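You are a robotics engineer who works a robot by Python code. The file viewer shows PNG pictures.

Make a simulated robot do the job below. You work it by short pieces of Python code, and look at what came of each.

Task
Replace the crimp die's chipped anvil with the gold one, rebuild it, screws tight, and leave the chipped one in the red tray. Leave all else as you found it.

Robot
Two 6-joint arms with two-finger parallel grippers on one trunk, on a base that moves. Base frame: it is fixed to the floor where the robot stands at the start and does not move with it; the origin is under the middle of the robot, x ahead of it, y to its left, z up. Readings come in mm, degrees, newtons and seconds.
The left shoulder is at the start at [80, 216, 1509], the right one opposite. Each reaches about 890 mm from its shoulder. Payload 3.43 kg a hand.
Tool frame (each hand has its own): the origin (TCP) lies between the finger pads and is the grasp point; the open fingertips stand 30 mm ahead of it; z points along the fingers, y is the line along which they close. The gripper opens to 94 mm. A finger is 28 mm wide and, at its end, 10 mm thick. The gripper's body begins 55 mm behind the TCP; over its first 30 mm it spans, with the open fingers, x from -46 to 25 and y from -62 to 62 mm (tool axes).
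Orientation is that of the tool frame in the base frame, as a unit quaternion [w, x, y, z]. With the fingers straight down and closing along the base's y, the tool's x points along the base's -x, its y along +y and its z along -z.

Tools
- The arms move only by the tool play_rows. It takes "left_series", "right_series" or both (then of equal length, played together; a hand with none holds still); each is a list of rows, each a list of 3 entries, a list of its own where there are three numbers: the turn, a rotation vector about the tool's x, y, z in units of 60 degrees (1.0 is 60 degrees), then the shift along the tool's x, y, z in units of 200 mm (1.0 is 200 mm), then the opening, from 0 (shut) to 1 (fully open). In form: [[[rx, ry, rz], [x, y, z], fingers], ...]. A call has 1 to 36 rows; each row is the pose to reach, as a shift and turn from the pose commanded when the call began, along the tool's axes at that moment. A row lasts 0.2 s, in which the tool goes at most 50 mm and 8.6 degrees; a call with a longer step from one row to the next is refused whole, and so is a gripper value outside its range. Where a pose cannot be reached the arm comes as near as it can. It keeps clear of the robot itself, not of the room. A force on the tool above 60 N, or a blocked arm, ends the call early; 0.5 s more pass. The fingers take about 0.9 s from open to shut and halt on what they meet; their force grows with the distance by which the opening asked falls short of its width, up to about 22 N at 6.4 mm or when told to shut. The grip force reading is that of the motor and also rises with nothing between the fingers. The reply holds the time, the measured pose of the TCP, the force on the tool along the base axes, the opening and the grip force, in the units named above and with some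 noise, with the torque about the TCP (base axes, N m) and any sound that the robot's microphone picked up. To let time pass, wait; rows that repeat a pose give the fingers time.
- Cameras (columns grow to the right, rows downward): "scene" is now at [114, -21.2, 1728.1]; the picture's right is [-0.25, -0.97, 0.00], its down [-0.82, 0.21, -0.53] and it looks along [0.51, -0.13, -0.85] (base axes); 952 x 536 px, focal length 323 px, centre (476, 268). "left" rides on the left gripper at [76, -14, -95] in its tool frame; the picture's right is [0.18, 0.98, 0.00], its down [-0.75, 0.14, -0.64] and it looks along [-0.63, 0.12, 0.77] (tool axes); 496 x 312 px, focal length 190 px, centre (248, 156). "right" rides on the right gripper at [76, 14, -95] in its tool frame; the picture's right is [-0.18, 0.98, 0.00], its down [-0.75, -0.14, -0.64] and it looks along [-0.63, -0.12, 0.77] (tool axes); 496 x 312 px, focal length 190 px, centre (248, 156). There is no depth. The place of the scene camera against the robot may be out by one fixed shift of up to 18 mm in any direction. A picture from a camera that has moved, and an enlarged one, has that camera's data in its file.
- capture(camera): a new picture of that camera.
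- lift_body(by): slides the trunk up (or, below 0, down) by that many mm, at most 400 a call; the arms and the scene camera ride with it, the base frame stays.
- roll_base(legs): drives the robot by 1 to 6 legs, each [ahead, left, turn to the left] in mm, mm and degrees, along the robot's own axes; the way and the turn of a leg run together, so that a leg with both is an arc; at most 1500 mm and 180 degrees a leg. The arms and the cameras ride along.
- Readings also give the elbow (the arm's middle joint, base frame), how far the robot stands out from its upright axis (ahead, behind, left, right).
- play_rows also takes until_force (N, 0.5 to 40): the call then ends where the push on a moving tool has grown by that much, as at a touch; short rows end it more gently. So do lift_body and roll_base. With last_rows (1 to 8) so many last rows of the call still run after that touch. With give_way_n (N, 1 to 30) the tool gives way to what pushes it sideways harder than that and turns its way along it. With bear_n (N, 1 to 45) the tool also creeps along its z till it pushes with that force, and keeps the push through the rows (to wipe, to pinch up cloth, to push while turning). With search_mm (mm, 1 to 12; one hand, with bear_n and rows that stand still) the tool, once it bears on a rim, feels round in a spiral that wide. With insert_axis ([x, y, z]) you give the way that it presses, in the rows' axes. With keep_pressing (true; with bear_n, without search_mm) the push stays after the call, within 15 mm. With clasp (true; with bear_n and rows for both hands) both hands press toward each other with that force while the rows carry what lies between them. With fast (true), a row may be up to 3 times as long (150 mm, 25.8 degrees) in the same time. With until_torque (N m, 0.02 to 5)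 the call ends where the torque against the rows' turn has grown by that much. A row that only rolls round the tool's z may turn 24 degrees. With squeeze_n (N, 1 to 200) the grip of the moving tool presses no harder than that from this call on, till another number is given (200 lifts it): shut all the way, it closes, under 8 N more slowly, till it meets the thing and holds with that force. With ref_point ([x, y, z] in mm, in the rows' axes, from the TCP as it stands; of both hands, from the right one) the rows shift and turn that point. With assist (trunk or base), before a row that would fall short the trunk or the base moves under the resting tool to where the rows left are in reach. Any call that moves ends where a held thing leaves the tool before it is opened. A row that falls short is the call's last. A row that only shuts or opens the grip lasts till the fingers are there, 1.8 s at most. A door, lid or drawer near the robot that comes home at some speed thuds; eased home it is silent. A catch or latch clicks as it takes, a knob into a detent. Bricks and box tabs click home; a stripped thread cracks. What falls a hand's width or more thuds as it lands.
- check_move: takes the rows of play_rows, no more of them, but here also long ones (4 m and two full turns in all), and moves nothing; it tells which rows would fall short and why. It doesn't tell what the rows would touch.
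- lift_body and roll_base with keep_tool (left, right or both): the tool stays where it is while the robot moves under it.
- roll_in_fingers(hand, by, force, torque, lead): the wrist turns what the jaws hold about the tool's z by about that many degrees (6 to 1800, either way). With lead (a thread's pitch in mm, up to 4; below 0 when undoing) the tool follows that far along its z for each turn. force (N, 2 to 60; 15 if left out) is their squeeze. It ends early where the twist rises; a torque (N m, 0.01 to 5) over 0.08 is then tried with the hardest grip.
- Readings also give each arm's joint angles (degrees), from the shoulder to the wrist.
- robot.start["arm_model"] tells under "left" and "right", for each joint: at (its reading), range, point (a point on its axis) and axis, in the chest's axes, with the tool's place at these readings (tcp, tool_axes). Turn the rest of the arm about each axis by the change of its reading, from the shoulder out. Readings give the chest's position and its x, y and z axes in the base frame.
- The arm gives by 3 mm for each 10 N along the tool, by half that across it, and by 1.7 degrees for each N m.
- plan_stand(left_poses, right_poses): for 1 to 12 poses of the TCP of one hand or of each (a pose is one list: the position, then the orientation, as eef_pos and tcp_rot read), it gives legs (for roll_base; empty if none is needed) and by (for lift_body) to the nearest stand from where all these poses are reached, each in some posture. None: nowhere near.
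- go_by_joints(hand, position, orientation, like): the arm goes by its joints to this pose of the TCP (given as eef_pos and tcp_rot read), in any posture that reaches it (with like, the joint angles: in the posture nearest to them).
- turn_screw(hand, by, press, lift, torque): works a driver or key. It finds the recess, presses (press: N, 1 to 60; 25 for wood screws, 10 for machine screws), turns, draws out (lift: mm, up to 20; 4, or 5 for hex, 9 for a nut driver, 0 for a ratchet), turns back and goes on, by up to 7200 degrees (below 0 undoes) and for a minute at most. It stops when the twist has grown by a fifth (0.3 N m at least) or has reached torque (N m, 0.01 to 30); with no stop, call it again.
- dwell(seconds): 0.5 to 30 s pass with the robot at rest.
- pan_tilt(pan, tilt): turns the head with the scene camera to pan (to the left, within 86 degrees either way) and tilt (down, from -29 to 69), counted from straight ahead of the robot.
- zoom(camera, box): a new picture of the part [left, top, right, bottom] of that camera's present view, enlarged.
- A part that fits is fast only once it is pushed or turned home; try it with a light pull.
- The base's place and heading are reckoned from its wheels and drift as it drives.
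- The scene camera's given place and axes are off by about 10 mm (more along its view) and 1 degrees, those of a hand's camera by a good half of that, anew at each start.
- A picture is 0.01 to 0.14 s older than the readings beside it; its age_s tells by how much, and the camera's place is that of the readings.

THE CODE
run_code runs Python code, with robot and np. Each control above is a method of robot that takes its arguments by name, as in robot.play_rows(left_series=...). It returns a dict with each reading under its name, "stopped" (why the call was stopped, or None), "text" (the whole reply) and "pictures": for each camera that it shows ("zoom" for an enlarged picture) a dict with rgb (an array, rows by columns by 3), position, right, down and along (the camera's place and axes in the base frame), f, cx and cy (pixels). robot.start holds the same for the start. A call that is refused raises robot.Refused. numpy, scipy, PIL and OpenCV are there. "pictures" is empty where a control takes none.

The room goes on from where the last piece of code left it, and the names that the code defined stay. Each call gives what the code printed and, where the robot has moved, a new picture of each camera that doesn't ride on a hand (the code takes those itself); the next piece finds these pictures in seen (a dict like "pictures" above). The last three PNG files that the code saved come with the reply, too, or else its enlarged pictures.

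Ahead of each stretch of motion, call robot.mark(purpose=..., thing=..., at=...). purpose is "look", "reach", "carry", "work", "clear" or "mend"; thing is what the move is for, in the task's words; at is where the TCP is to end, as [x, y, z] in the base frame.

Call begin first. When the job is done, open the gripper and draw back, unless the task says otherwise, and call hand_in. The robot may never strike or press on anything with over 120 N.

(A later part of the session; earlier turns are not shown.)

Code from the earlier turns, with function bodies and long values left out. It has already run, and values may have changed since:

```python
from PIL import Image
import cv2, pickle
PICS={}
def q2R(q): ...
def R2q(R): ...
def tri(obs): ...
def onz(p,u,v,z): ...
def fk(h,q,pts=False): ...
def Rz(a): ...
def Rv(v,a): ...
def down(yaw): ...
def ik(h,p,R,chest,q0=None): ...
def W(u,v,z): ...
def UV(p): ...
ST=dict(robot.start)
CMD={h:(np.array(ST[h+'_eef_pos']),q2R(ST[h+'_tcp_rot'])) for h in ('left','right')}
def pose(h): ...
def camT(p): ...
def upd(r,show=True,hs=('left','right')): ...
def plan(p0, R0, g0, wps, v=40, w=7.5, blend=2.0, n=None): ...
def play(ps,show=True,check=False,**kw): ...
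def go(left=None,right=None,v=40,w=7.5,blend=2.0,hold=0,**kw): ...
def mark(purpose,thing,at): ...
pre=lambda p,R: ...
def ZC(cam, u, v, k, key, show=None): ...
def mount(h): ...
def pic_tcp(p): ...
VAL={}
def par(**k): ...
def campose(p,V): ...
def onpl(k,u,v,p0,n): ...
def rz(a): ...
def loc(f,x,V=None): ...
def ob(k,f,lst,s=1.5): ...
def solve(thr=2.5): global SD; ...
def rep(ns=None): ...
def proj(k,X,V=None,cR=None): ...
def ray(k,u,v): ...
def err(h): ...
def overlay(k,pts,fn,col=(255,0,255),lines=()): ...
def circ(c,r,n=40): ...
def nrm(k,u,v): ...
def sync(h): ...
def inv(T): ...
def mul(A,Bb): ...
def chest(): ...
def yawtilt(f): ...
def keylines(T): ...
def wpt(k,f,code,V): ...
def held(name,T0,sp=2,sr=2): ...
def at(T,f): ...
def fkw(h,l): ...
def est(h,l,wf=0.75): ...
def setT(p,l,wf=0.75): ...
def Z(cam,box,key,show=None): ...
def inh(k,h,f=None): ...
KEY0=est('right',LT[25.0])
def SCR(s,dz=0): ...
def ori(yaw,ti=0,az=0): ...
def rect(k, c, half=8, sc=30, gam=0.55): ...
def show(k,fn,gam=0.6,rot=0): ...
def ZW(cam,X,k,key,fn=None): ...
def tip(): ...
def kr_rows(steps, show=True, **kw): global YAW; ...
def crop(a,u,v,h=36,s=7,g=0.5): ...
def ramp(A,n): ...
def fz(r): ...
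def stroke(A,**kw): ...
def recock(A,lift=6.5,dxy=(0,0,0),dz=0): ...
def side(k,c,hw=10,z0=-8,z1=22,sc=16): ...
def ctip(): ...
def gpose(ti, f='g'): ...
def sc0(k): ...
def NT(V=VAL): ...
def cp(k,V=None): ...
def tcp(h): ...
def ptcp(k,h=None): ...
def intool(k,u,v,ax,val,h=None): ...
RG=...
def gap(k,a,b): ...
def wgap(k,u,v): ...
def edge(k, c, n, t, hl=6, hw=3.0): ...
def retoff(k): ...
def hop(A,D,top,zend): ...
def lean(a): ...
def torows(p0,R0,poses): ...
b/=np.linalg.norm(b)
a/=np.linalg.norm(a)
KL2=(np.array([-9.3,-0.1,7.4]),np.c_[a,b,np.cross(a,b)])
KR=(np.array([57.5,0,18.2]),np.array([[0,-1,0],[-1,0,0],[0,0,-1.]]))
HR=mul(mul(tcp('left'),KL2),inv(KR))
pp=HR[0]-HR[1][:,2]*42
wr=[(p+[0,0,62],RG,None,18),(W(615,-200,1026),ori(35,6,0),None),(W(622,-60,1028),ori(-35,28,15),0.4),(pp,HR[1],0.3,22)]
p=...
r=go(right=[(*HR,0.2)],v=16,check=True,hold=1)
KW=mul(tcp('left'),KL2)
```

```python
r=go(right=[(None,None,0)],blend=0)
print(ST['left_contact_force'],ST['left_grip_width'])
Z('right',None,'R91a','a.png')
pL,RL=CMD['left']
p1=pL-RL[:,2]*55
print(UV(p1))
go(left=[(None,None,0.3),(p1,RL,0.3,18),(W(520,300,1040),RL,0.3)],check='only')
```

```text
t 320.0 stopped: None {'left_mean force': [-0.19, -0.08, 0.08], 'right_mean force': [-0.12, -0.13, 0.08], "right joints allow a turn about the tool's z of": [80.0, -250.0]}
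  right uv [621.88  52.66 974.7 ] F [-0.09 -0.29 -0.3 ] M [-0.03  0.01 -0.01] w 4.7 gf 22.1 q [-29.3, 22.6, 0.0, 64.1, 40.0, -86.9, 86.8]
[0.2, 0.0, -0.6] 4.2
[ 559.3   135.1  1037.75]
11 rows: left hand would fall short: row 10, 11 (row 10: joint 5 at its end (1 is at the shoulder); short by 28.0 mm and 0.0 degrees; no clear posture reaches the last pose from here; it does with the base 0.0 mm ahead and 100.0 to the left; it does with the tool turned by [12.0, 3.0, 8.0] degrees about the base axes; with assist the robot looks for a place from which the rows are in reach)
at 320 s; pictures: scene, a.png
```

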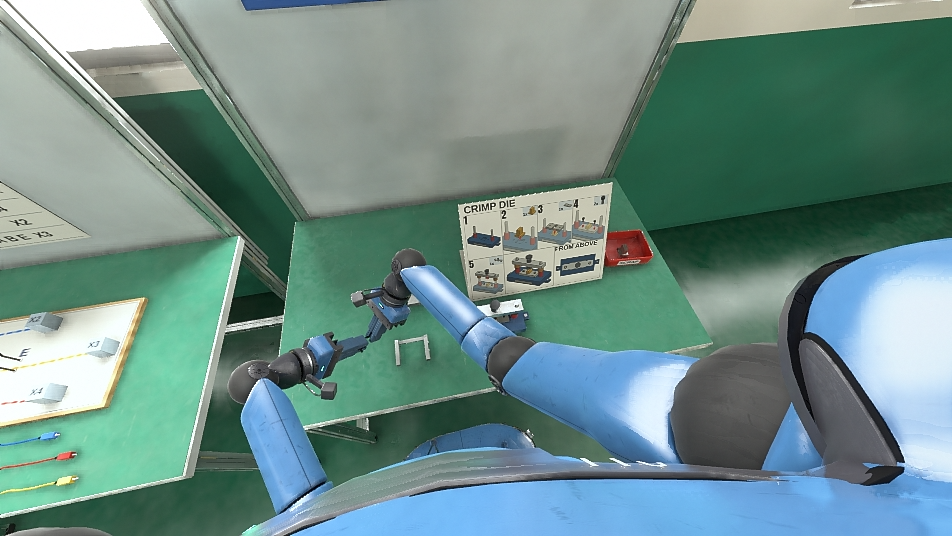

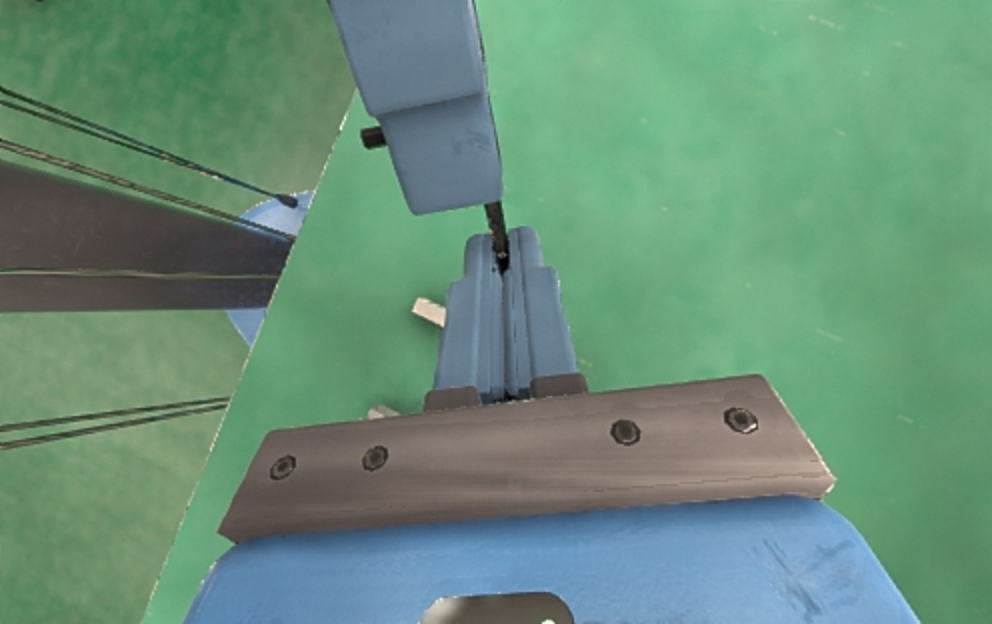

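```python
from scipy.spatial.transform import Rotation as Rot_
best=None
for tgt,rv in [((530,270,1020),(15,4,8)),((530,270,1010),(20,8,8)),((540,250,1015),(20,8,8))]:
    R2=Rot_.from_rotvec(np.radians(rv)).as_matrix()@RL
    way=[(None,None,0.3),(p1,RL,0.3,18),(W(*tgt),R2,1.0)]
    print(tgt,rv); x=go(left=way,check='only'); print(x)
```

```text
(530, 270, 1020) (15, 4, 8)
10 rows: every row is in reach
None
(530, 270, 1010) (20, 8, 8)
10 rows: every row is in reach
None
(540, 250, 1015) (20, 8, 8)
10 rows: every row is in reach
None
at 320 s; pictures: scene
```

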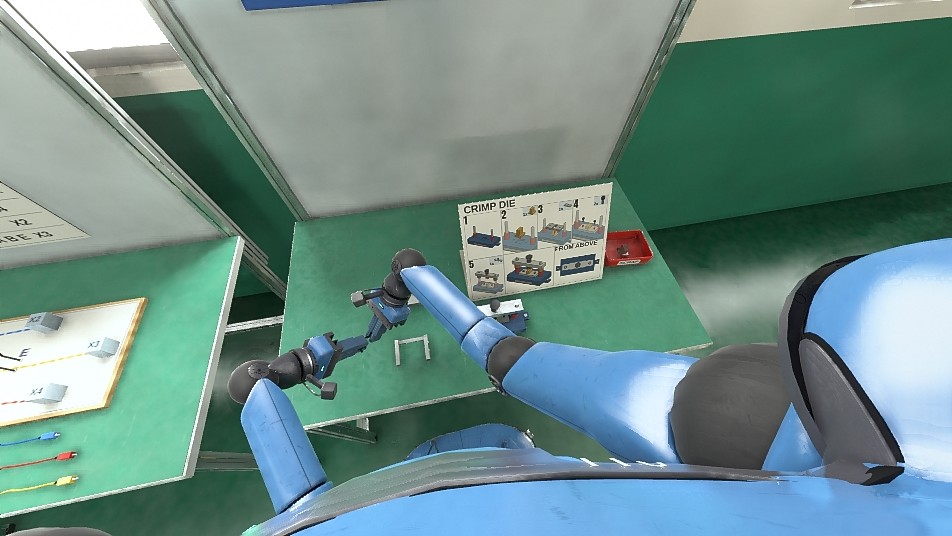

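```python
R2=Rot_.from_rotvec(np.radians((15,4,8))).as_matrix()@RL
pe=W(530,270,1020)
mark('clear','hex key',pe)
r=go(left=[(None,None,0.25)],blend=0)
print(ST['right_grip_width'])
r=go(left=[(p1,RL,0.3,18),(pe,R2,1.0)],check=True)
print(ST['right_grip_width'])
Z('right',None,'R92a','a.png')
KW=mul(tcp('right'),KR)
overlay('R92a',[],'a.png',lines=keylines(KW))
Z('left',None,'L92a','b.png')
overlay('L92a',[],'b.png',lines=keylines(KW))
ZC('right',470,200,2.2,'R92b','c.png')
```

```text
t 321.4 stopped: None {'left_mean force': [0.03, 0.06, 0.16], 'right_mean force': [0.22, 0.27, 0.15], "left joints allow a turn about the tool's z of": [170.0, -160.0]}
  left uv [ 581.92  100.1  1002.8 ] F [-0.47 -0.17  0.1 ] M [0.03 0.02 0.04] w 23.5 gf 0.0 q [23.6, -13.8, 0.0, 108.2, 49.5, -87.9, 6.5]
4.7
9 rows: every row is in reach
t 323.6 stopped: None {"left joints allow a turn about the tool's z of": [160.0, -180.0]}
  left uv [ 527.95  269.32 1019.7 ] F [0.27 0.54 0.1 ] M [-0.01  0.   -0.03] w 94.0 gf 0.0 q [51.6, -10.1, 0.0, 113.0, 39.5, -101.5, -9.7]
4.7
at 324 s; pictures: scene, a.png, b.png, c.png
```

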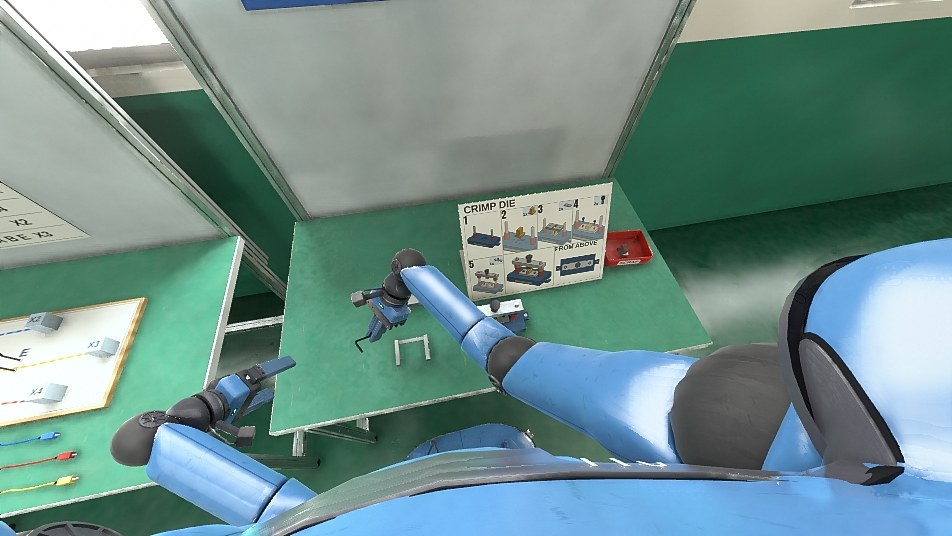

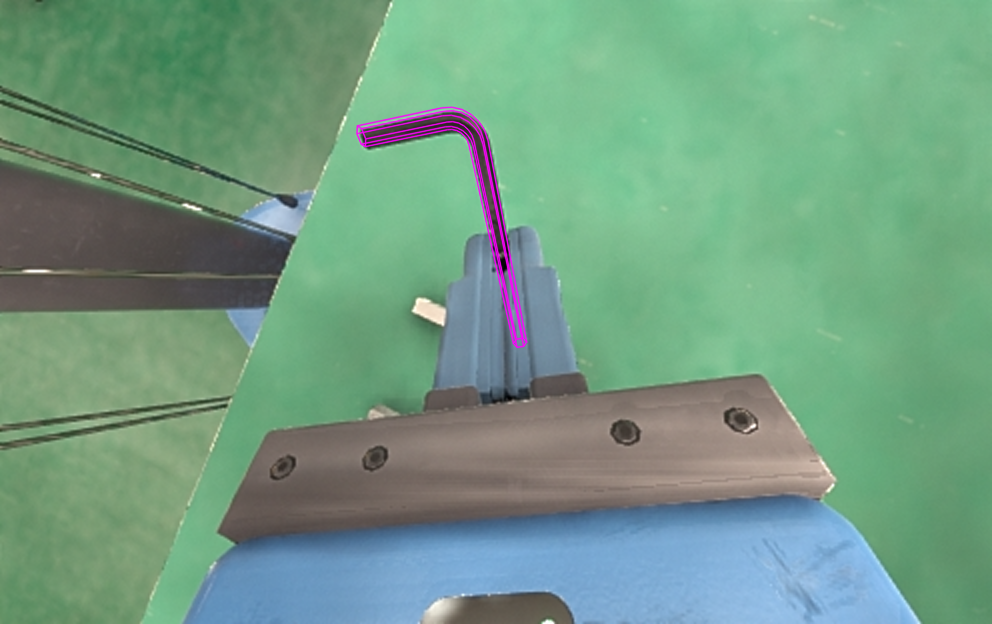

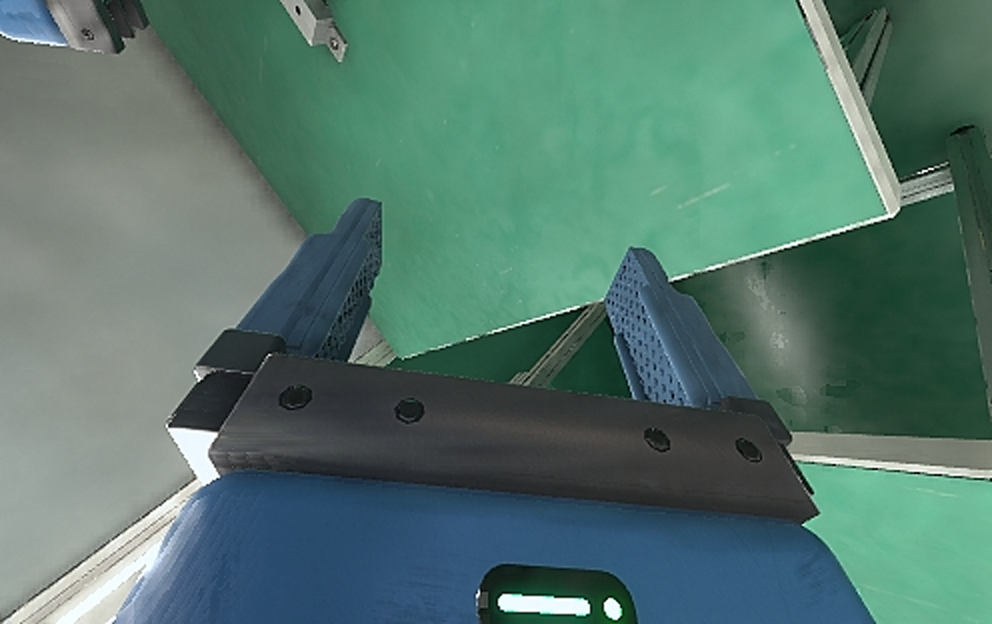

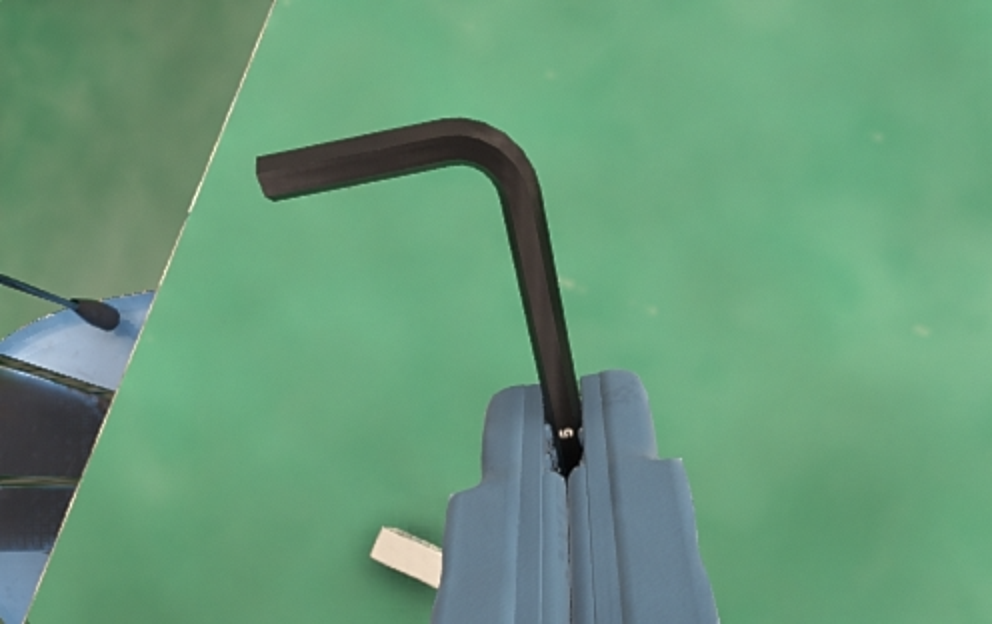

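```python
print([k for k in PICS][:60])
pk=KEY0[0]
way=[(W(612,40,968),ori(-25,30,30),None),(W(600,26,958),ori(15,20,30),None),(W(588,13,942),ori(55,10,30),None),(pk+[0,0,35],KEY0[1],None)]
go(right=way,check='only',w=8)
Image.fromarray(cv2.resize(PICS['R8a']['rgb'],None,fx=2,fy=2,interpolation=cv2.INTER_CUBIC)).save('a.png')
ZW('scene',pk+[0,0,-20],6,'S93a','b.png')
overlay('S93a',[],'b.png',lines=keylines(mul(KEY0,KR)))
```

```text
['L0key', 'L0die', 'S0key', 'S0die', 'R0die', 'S0gold', 'S0blk', 'L0blk', 'S0rh', 'L0f1', 'L0f2', 'S0under', 'S0', 'R0f1', 'R0f2', 'L1', 'R1', 'R1die', 'R1key', 'S1die', 'L1key', 'L1gold', 'S1key', 'L1blk', 'L1f', 'S1wide', 'tmp', 'R2', 'R2a', 'R2b', 'S2die', 'R3', 'S3die', 'R3a', 'R3card', 'R3card2', 'R3b', 'R4', 'R4a', 'R5', 'S5die', 'R5a', 'R6', 'R6a', 'R6b', 'R6c', 'L6', 'S6die', 'L6key', 'R7a', 'R8a', 'L8key', 'L9', 'R9a', 'L9a', 'L9g', 'L9d', 'R10a', 'L10a', 'R11a']
22 rows: every row is in reach
at 324 s; pictures: scene, a.png, b.png
```

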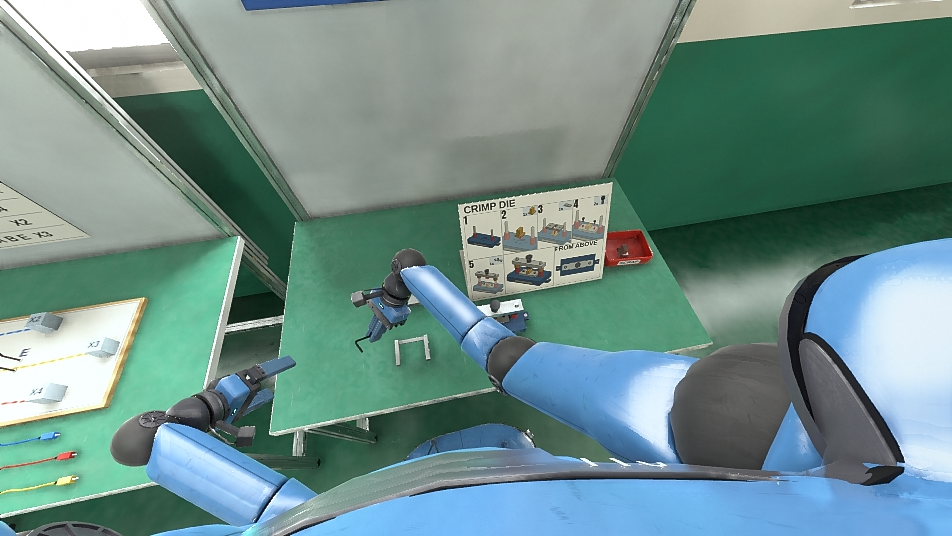

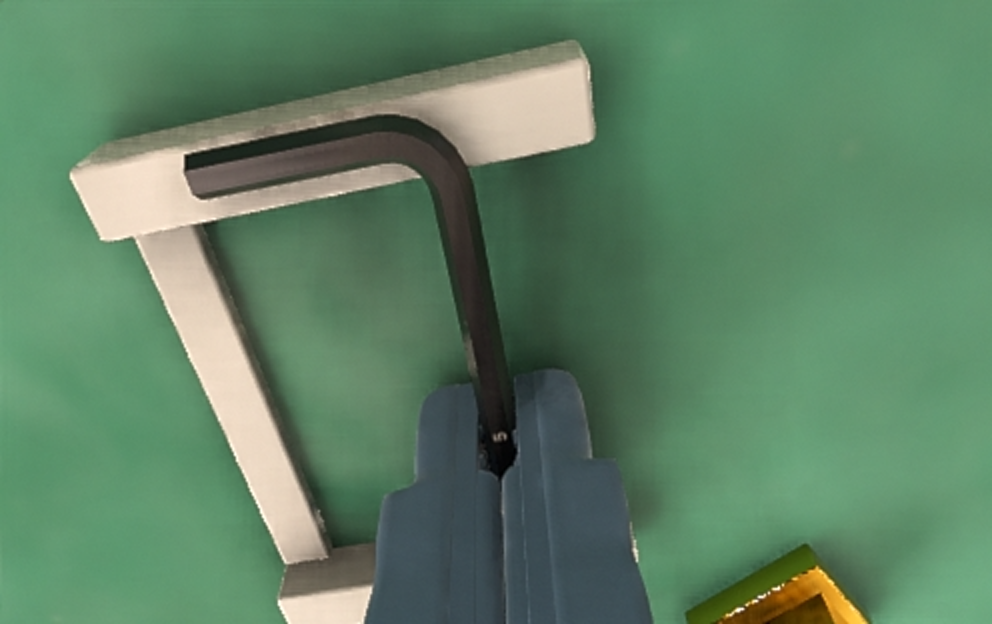

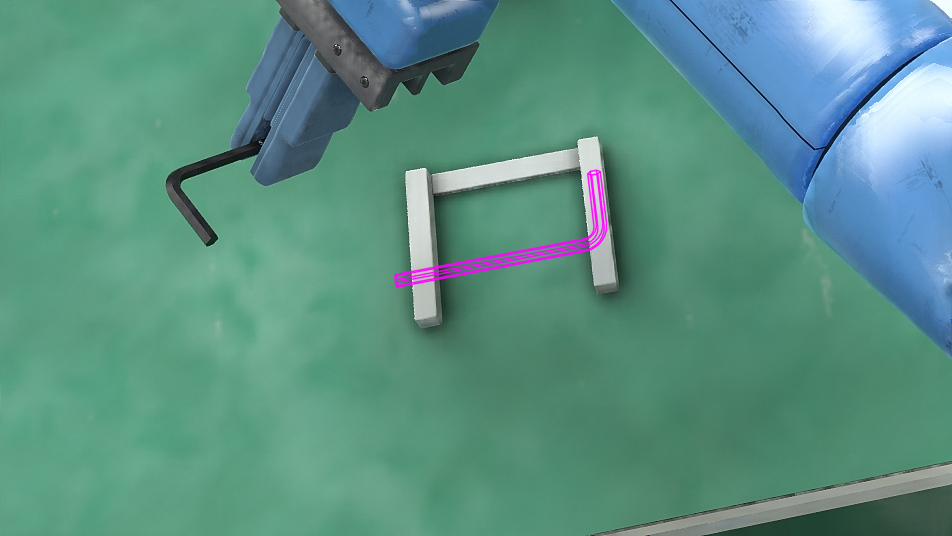

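```python
mark('carry','hex key',pk)
r=go(right=way,check=True,w=8)
ZC('right',500,230,2.2,'R94a','a.png')
overlay('R94a',[],'a.png',lines=keylines(mul(KEY0,KR)))
# rest corners from the old picture
zr=mul(KEY0,KR)[0][2]-2.5
old=[onz('R8a',u,v,zr) for u,v in[(71,176),(102,241),(595,140),(585,57)]]
print([UV(o).round(1) for o in old])
overlay('R94a',[],'b.png',lines=[old+[old[0]]]+keylines(mul(tcp('right'),KR)))
```

```text
22 rows: every row is in reach
t 328.4 stopped: None {"right joints allow a turn about the tool's z of": [210.0, -120.0]}
  right uv [578.1    3.19 919.8 ] F [-0.88 -0.15  0.4 ] M [0.01 0.01 0.04] w 4.7 gf 21.8 q [-43.9, 14.3, 0.0, 74.9, 0.0, -89.4, -43.5]
[array([628.4, -57.8, 862.9]), array([628.6, -48.9, 862.9]), array([558.1, -48.3, 862.9]), array([558.3, -58. , 862.9])]
at 328 s; pictures: scene, a.png, b.png
```

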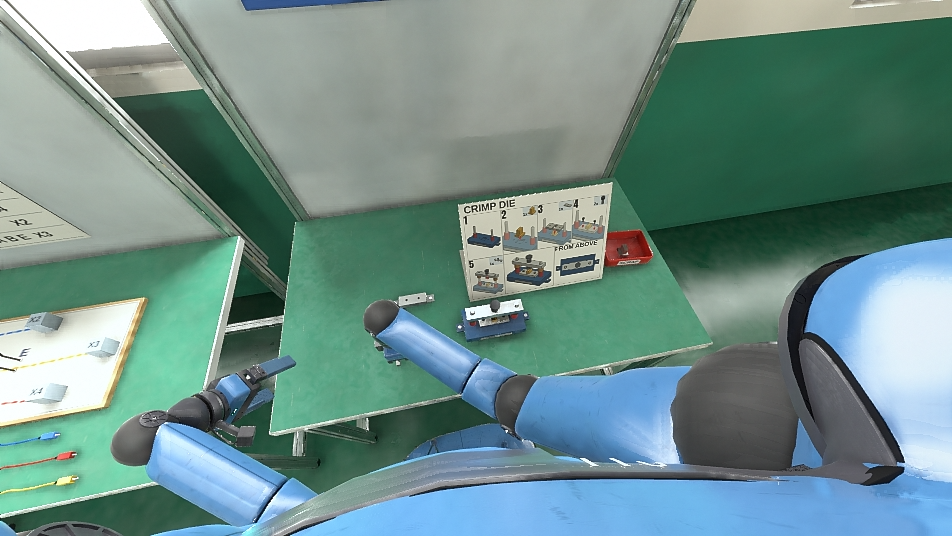

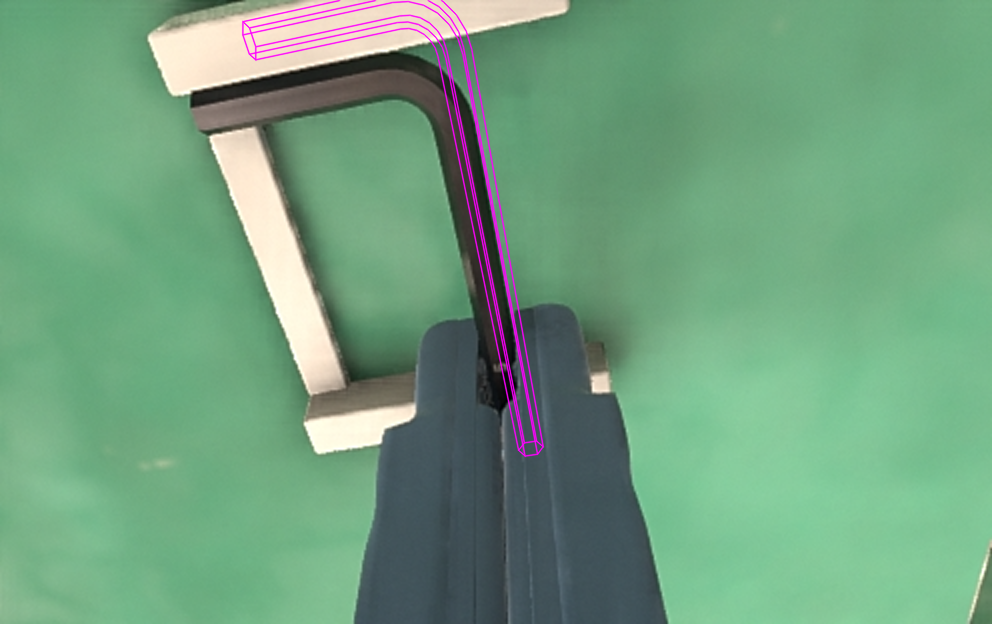

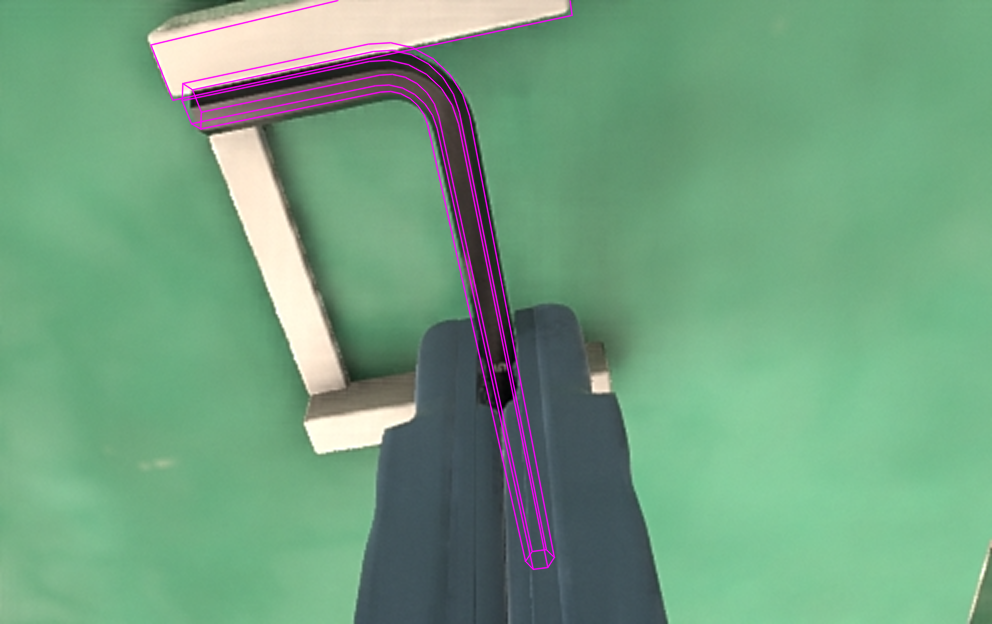

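```python
print([UV(onz('R94a',u,v,zr)).round(1) for u,v in[(304,425),(317,454),(149,38),(171,96),(610,391)]])
d=W(0,-1.0,0)-W(0,0,0)
r=go(right=[(pk+d+[0,0,6],KEY0[1],None,10),(pk+d+[0,0,-0.8],KEY0[1],None,3)],blend=1,hold=1,until_force=4)
ZC('right',500,200,2.2,'R95a','a.png')
```

```text
[array([629.5,  22.3, 862.9]), array([629.3,  31. , 862.9]), array([628.2, -58.9, 862.9]), array([628.6, -49.7, 862.9]), array([559.5,  26.9, 862.9])]
t 330.8 stopped: stopped in row 7 (right hand): the force on the tool changed by as much as was asked; the commanded pose now lies on the row's line, as far along as the tool got {"right joints allow a turn about the tool's z of": [210.0, -120.0], 'stopped in row 7 (right hand)': "the force on the tool changed by as much as was asked; the commanded pose now lies on the row's line, as far along as the tool got"}
  right uv [577.82   1.61 885.8 ] F [ 0.43 -0.97  1.6 ] M [ 0.05  0.   -0.01] w 4.7 gf 21.9 q [-43.7, 15.2, 0.0, 67.4, 0.1, -82.9, -43.6]
at 331 s; pictures: scene, a.png
```

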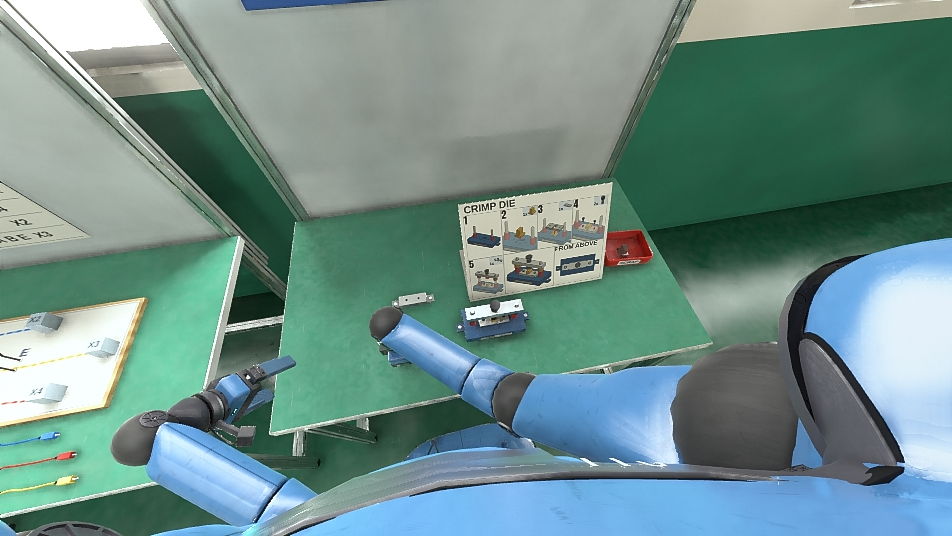

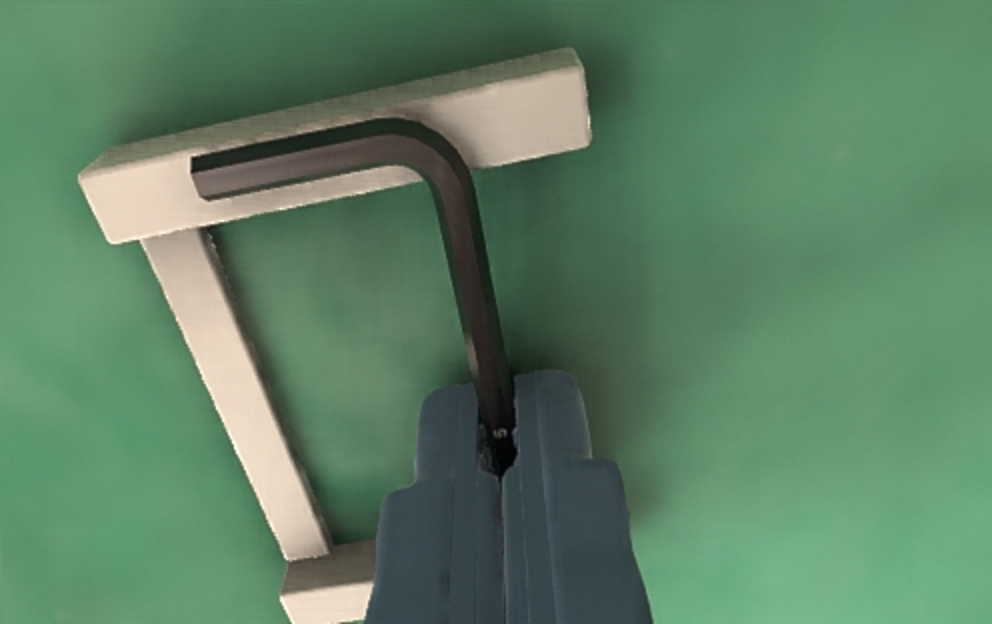

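```python
p0,R0=CMD['right']
pe=W(500,-120,1030)
way=[(p0+[0,0,50],R0,0.3,18),(W(555,-20,1000),R0,0.7),(pe,ori(60),1.0)]
go(right=way,check='only')
mark('clear','hex key',pe)
r=go(right=[(None,None,0.25)],blend=0)
ZC('right',500,200,2.2,'R96a','a.png')
```

```text
11 rows: every row is in reach
t 331.9 stopped: None {'left_mean force': [0.03, -0.13, 0.05], 'right_mean force': [0.05, -0.23, 0.37], "right joints allow a turn about the tool's z of": [210.0, -120.0]}
  right uv [577.85   1.7  886.1 ] F [0.21 0.35 0.2 ] M [-0.01  0.03 -0.01] w 23.7 gf 0.1 q [-43.7, 15.2, 0.0, 67.4, 0.1, -82.9, -43.6]
at 332 s; pictures: scene, a.png
```

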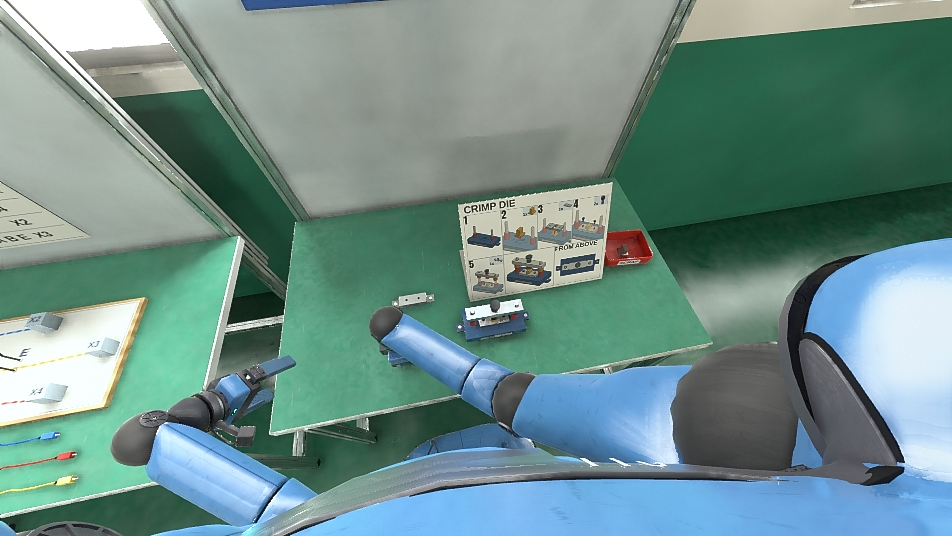

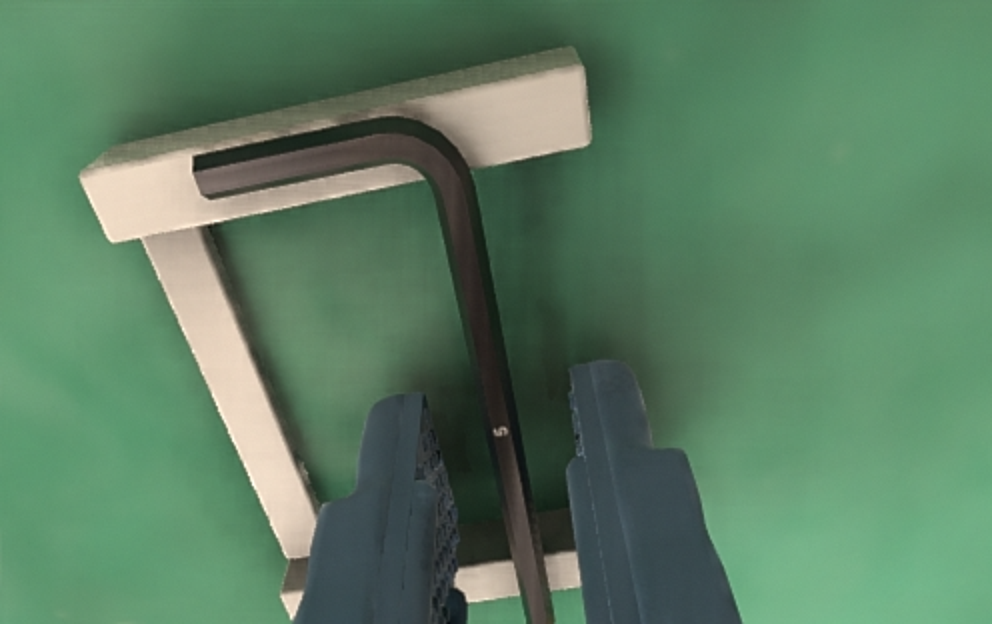

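```python
ZW('scene',loc('d',[0,0,40]) if loc('d',[0,0,0])[2]>800 else loc('d',[0,0,900]),6,'S97a','a.png')
ZW('scene',W(787,-722,865),6,'S97b','b.png')
ZC('scene',535,243,4,'S97c','c.png')
print({k:round(float(v),1) for k,v in VAL.items()})
```

```text
{'scenetx': 8.6, 'scenerx': 0.0, 'scenety': 4.8, 'scenery': -0.1, 'scenetz': -20.3, 'scenerz': -0.5, 'lefttx': -2.7, 'leftrx': 0.3, 'leftty': 3.3, 'leftry': -0.1, 'lefttz': -7.0, 'leftrz': -0.3, 'righttx': -3.9, 'rightrx': -0.7, 'rightty': -1.7, 'rightry': -0.0, 'righttz': -7.0, 'rightrz': 0.1, 'ox': 4.5, 'oy': -2.3, 'oth': -0.5, 'TZ0': 850.6, 'du': 631.5, 'dv': -250.4, 'dth': -0.7, 'BA': 44.9, 'BB': 84.6, 'BH': 24.7, 'TA': 16.1, 'TB': 76.1, 'TZ': 93.0, 'TT': 15.7, 'PB': 60.1, 'PZ': 102.6, 'RA': 18.9, 'RB': 42.0, 'RZ': 34.2, 'SB': 29.0, 'EB': 97.1, 'EZ': 10.1, 'KZ': 120.5, 'FX': 13.6, 'FO': 0.8, 'FZ': 29.5, 'ku': 578.5, 'kv': -54.9, 'kth': -0.5, 'kz': 16.1, 'KL': 92.7, 'KS': 33.1, 'KM': 45.4, 'bu': 744.0, 'bv': -31.4, 'bth': -0.7, 'bA': 14.9, 'bB': 39.9, 'bH': 17.5, 'bS': 18.0, 'gu': 529.5, 'gv': 58.9, 'gth': 31.0, 'gA': 14.9, 'gB': 13.7, 'gH': 6.9, 'pA': 12.0, 'pB': 6.8, 'pH': 29.3, 'pT': 31.4, 'pC': 5.5, 'scenek': -0.0, 'scenef': 0.0, 'leftk': 0.0, 'leftf': 0.0, 'rightk': 0.0, 'rightf': -0.0, 'krx': -0.3, 'kry': 0.3, 'krz': 1.1, 'krrx': 0.2, 'krry': -0.2, 'krrz': -0.0, 'klx': -0.3, 'kly': 0.1, 'klz': 0.4, 'klrx': 0.1, 'klry': 0.2, 'klrz': -0.4, 'nx': 0.5, 'ny': -0.1, 'nth': -0.0, 'cA': 15.5, 'cB': 14.4}
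at 332 s; pictures: a.png, b.png, c.png
```

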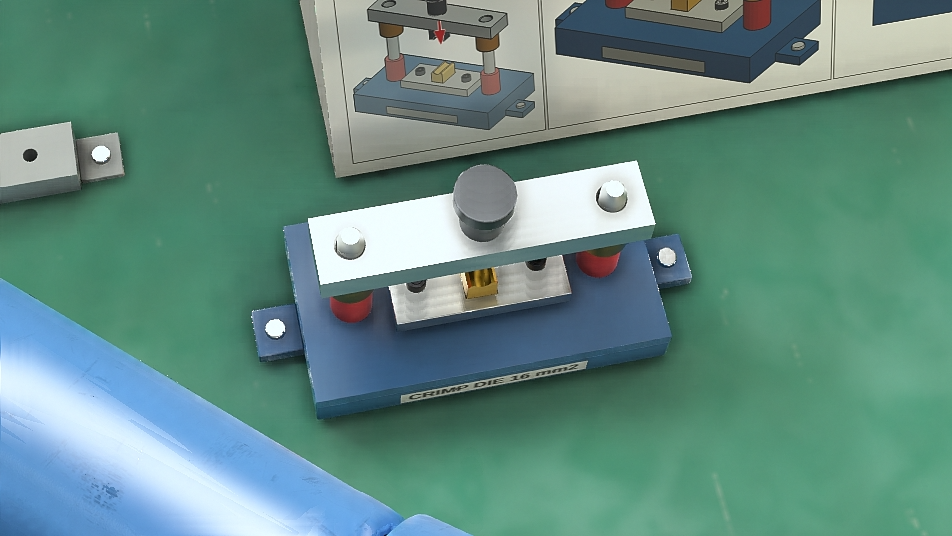

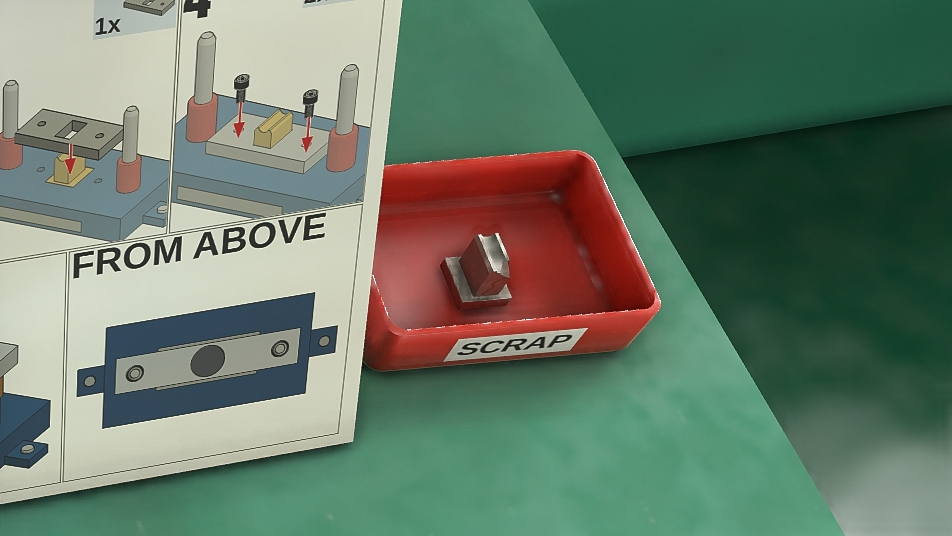

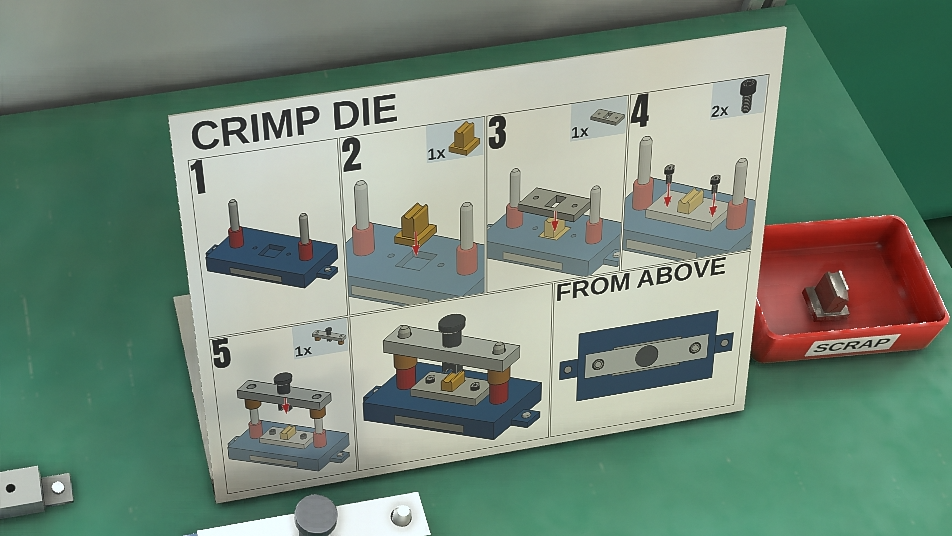

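```python
ok=None
for tgt,Rf in [((520,-215,1020),ori(10)),((530,-215,1030),ori(20))]:
    pe=W(*tgt)
    way=[(p0+[0,0,50],R0,0.3,18),(W(555,-40,1000),ori(70),0.7),(pe,Rf,1.0)]
    mark('clear','hex key',pe)
    r=go(right=way,check=True,w=8)
    if r: break
ZW('right',loc('d',[0,0,50]),2.2,'R98a','a.png')
TA,TB,TZ=VAL['TA'],VAL['TB'],VAL['TZ']
top=[loc('d',[a*TA,b*TB,TZ]) for a,b in[(1,1),(1,-1),(-1,-1),(-1,1),(1,1)]]
bas=[loc('d',[a*VAL['BA'],b*VAL['BB'],VAL['BH']]) for a,b in[(1,1),(1,-1),(-1,-1),(-1,1),(1,1)]]
overlay('R98a',[],'a.png',lines=[top,bas])
overlay('S97a',[],'b.png',lines=[top,bas])
ZW('scene',pk+[0,0,-20],6,'S98a','c.png')
```

```text
15 rows: every row is in reach
t 335.3 stopped: None {"right joints allow a turn about the tool's z of": [160.0, -180.0]}
  right uv [ 519.28 -214.55 1020.4 ] F [ 0.05  0.51 -0.3 ] M [-0.02  0.04 -0.02] w 93.8 gf 0.1 q [-19.7, -12.5, 0.0, 123.3, 0.3, -110.7, 12.6]
at 335 s; pictures: scene, a.png, b.png, c.png
```

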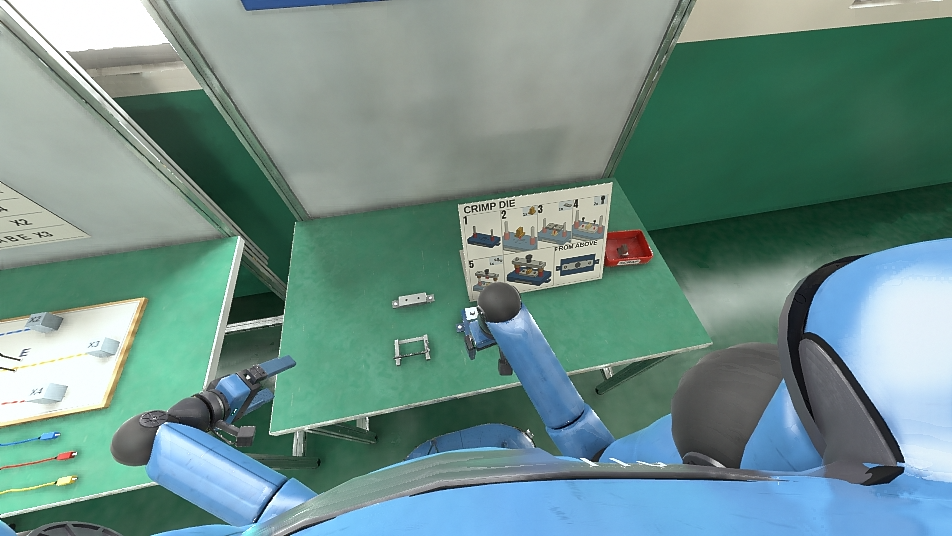

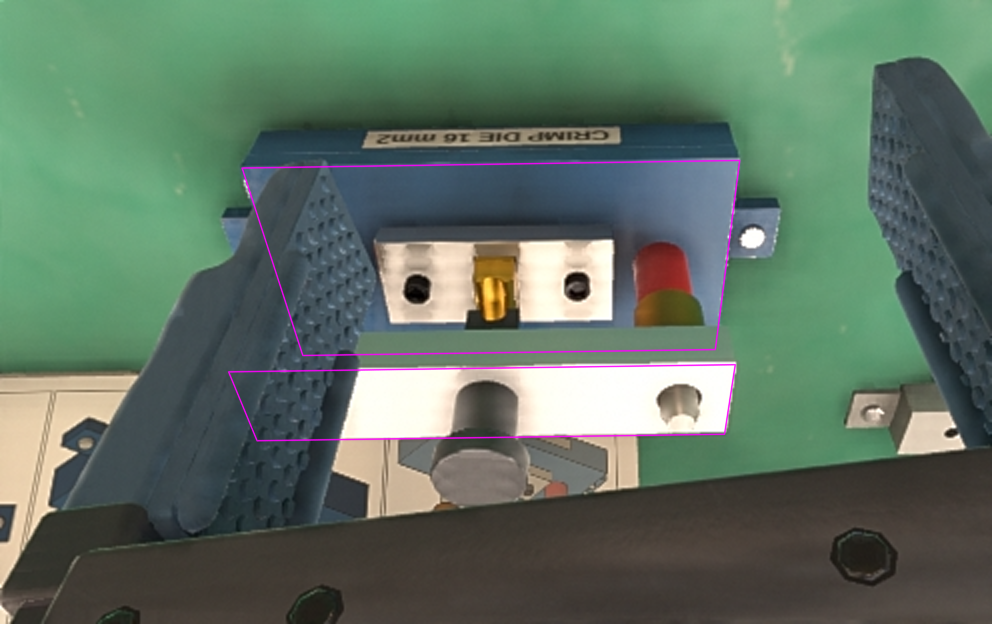

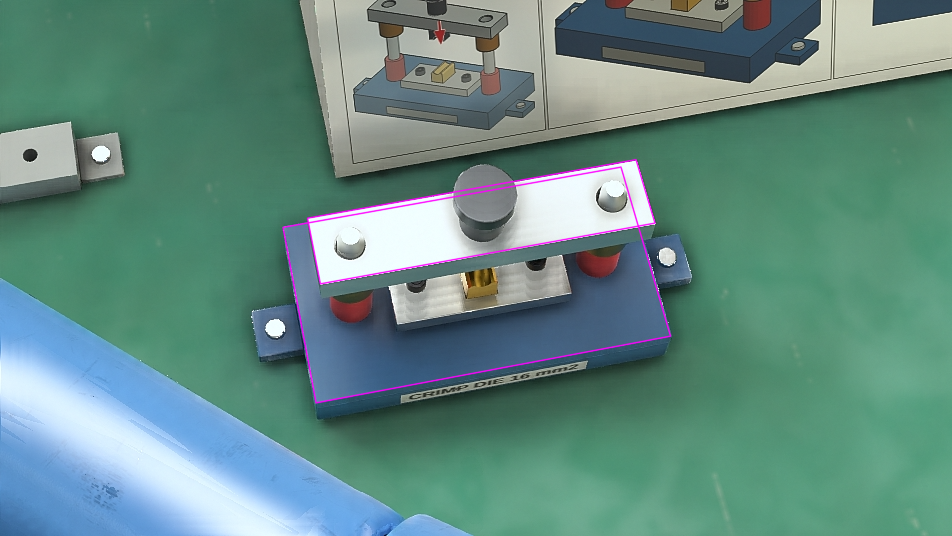

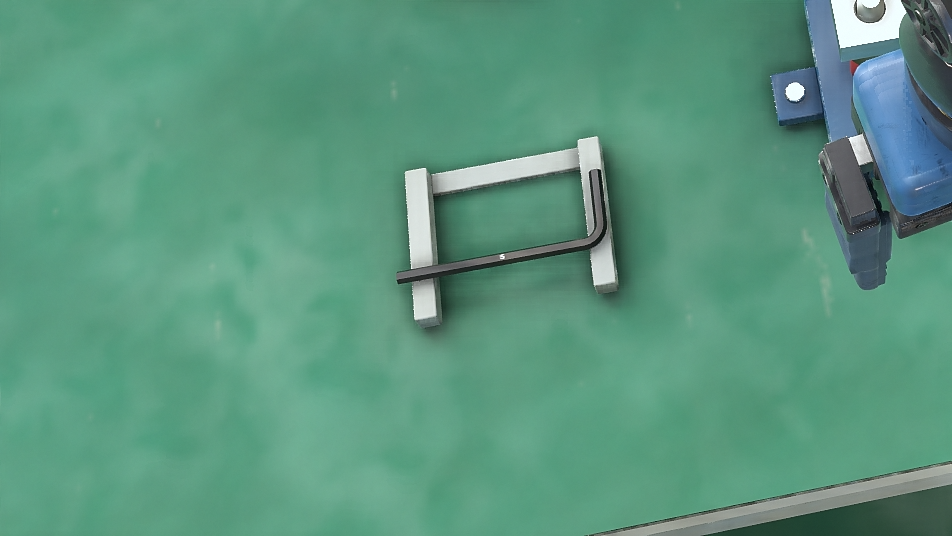

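```python
ZW('right',loc('d',[0,0,38]),6,'R99a','a.png')
Image.open('a.png').rotate(180).save('a.png')
print(ST['left_grip_width'],ST['right_grip_width'])
```

```text
94.0 93.8
at 335 s; pictures: a.png
```

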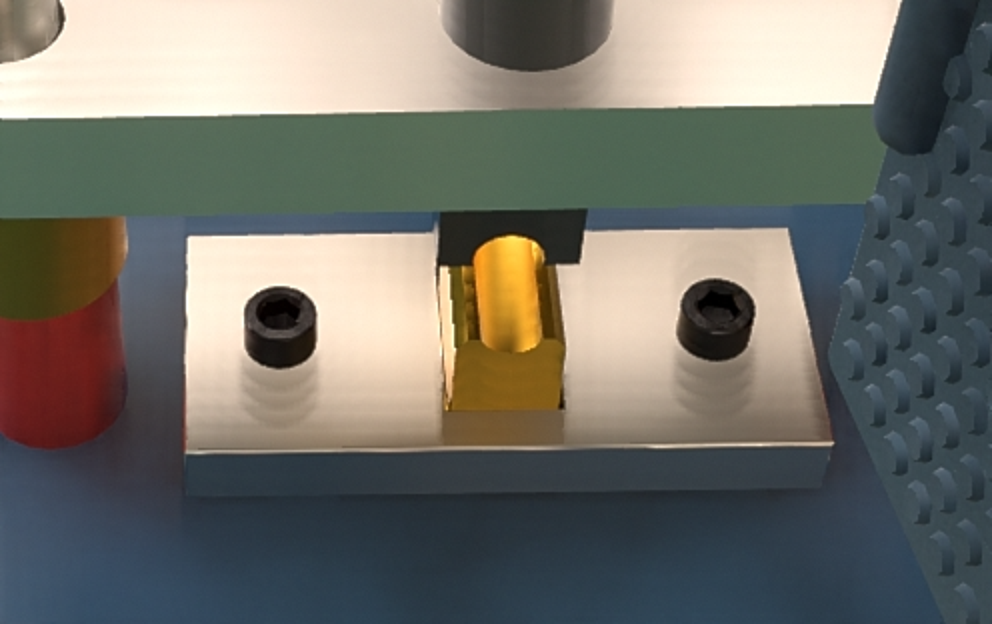

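Request:
hand_in()

```text
Handed in.
```

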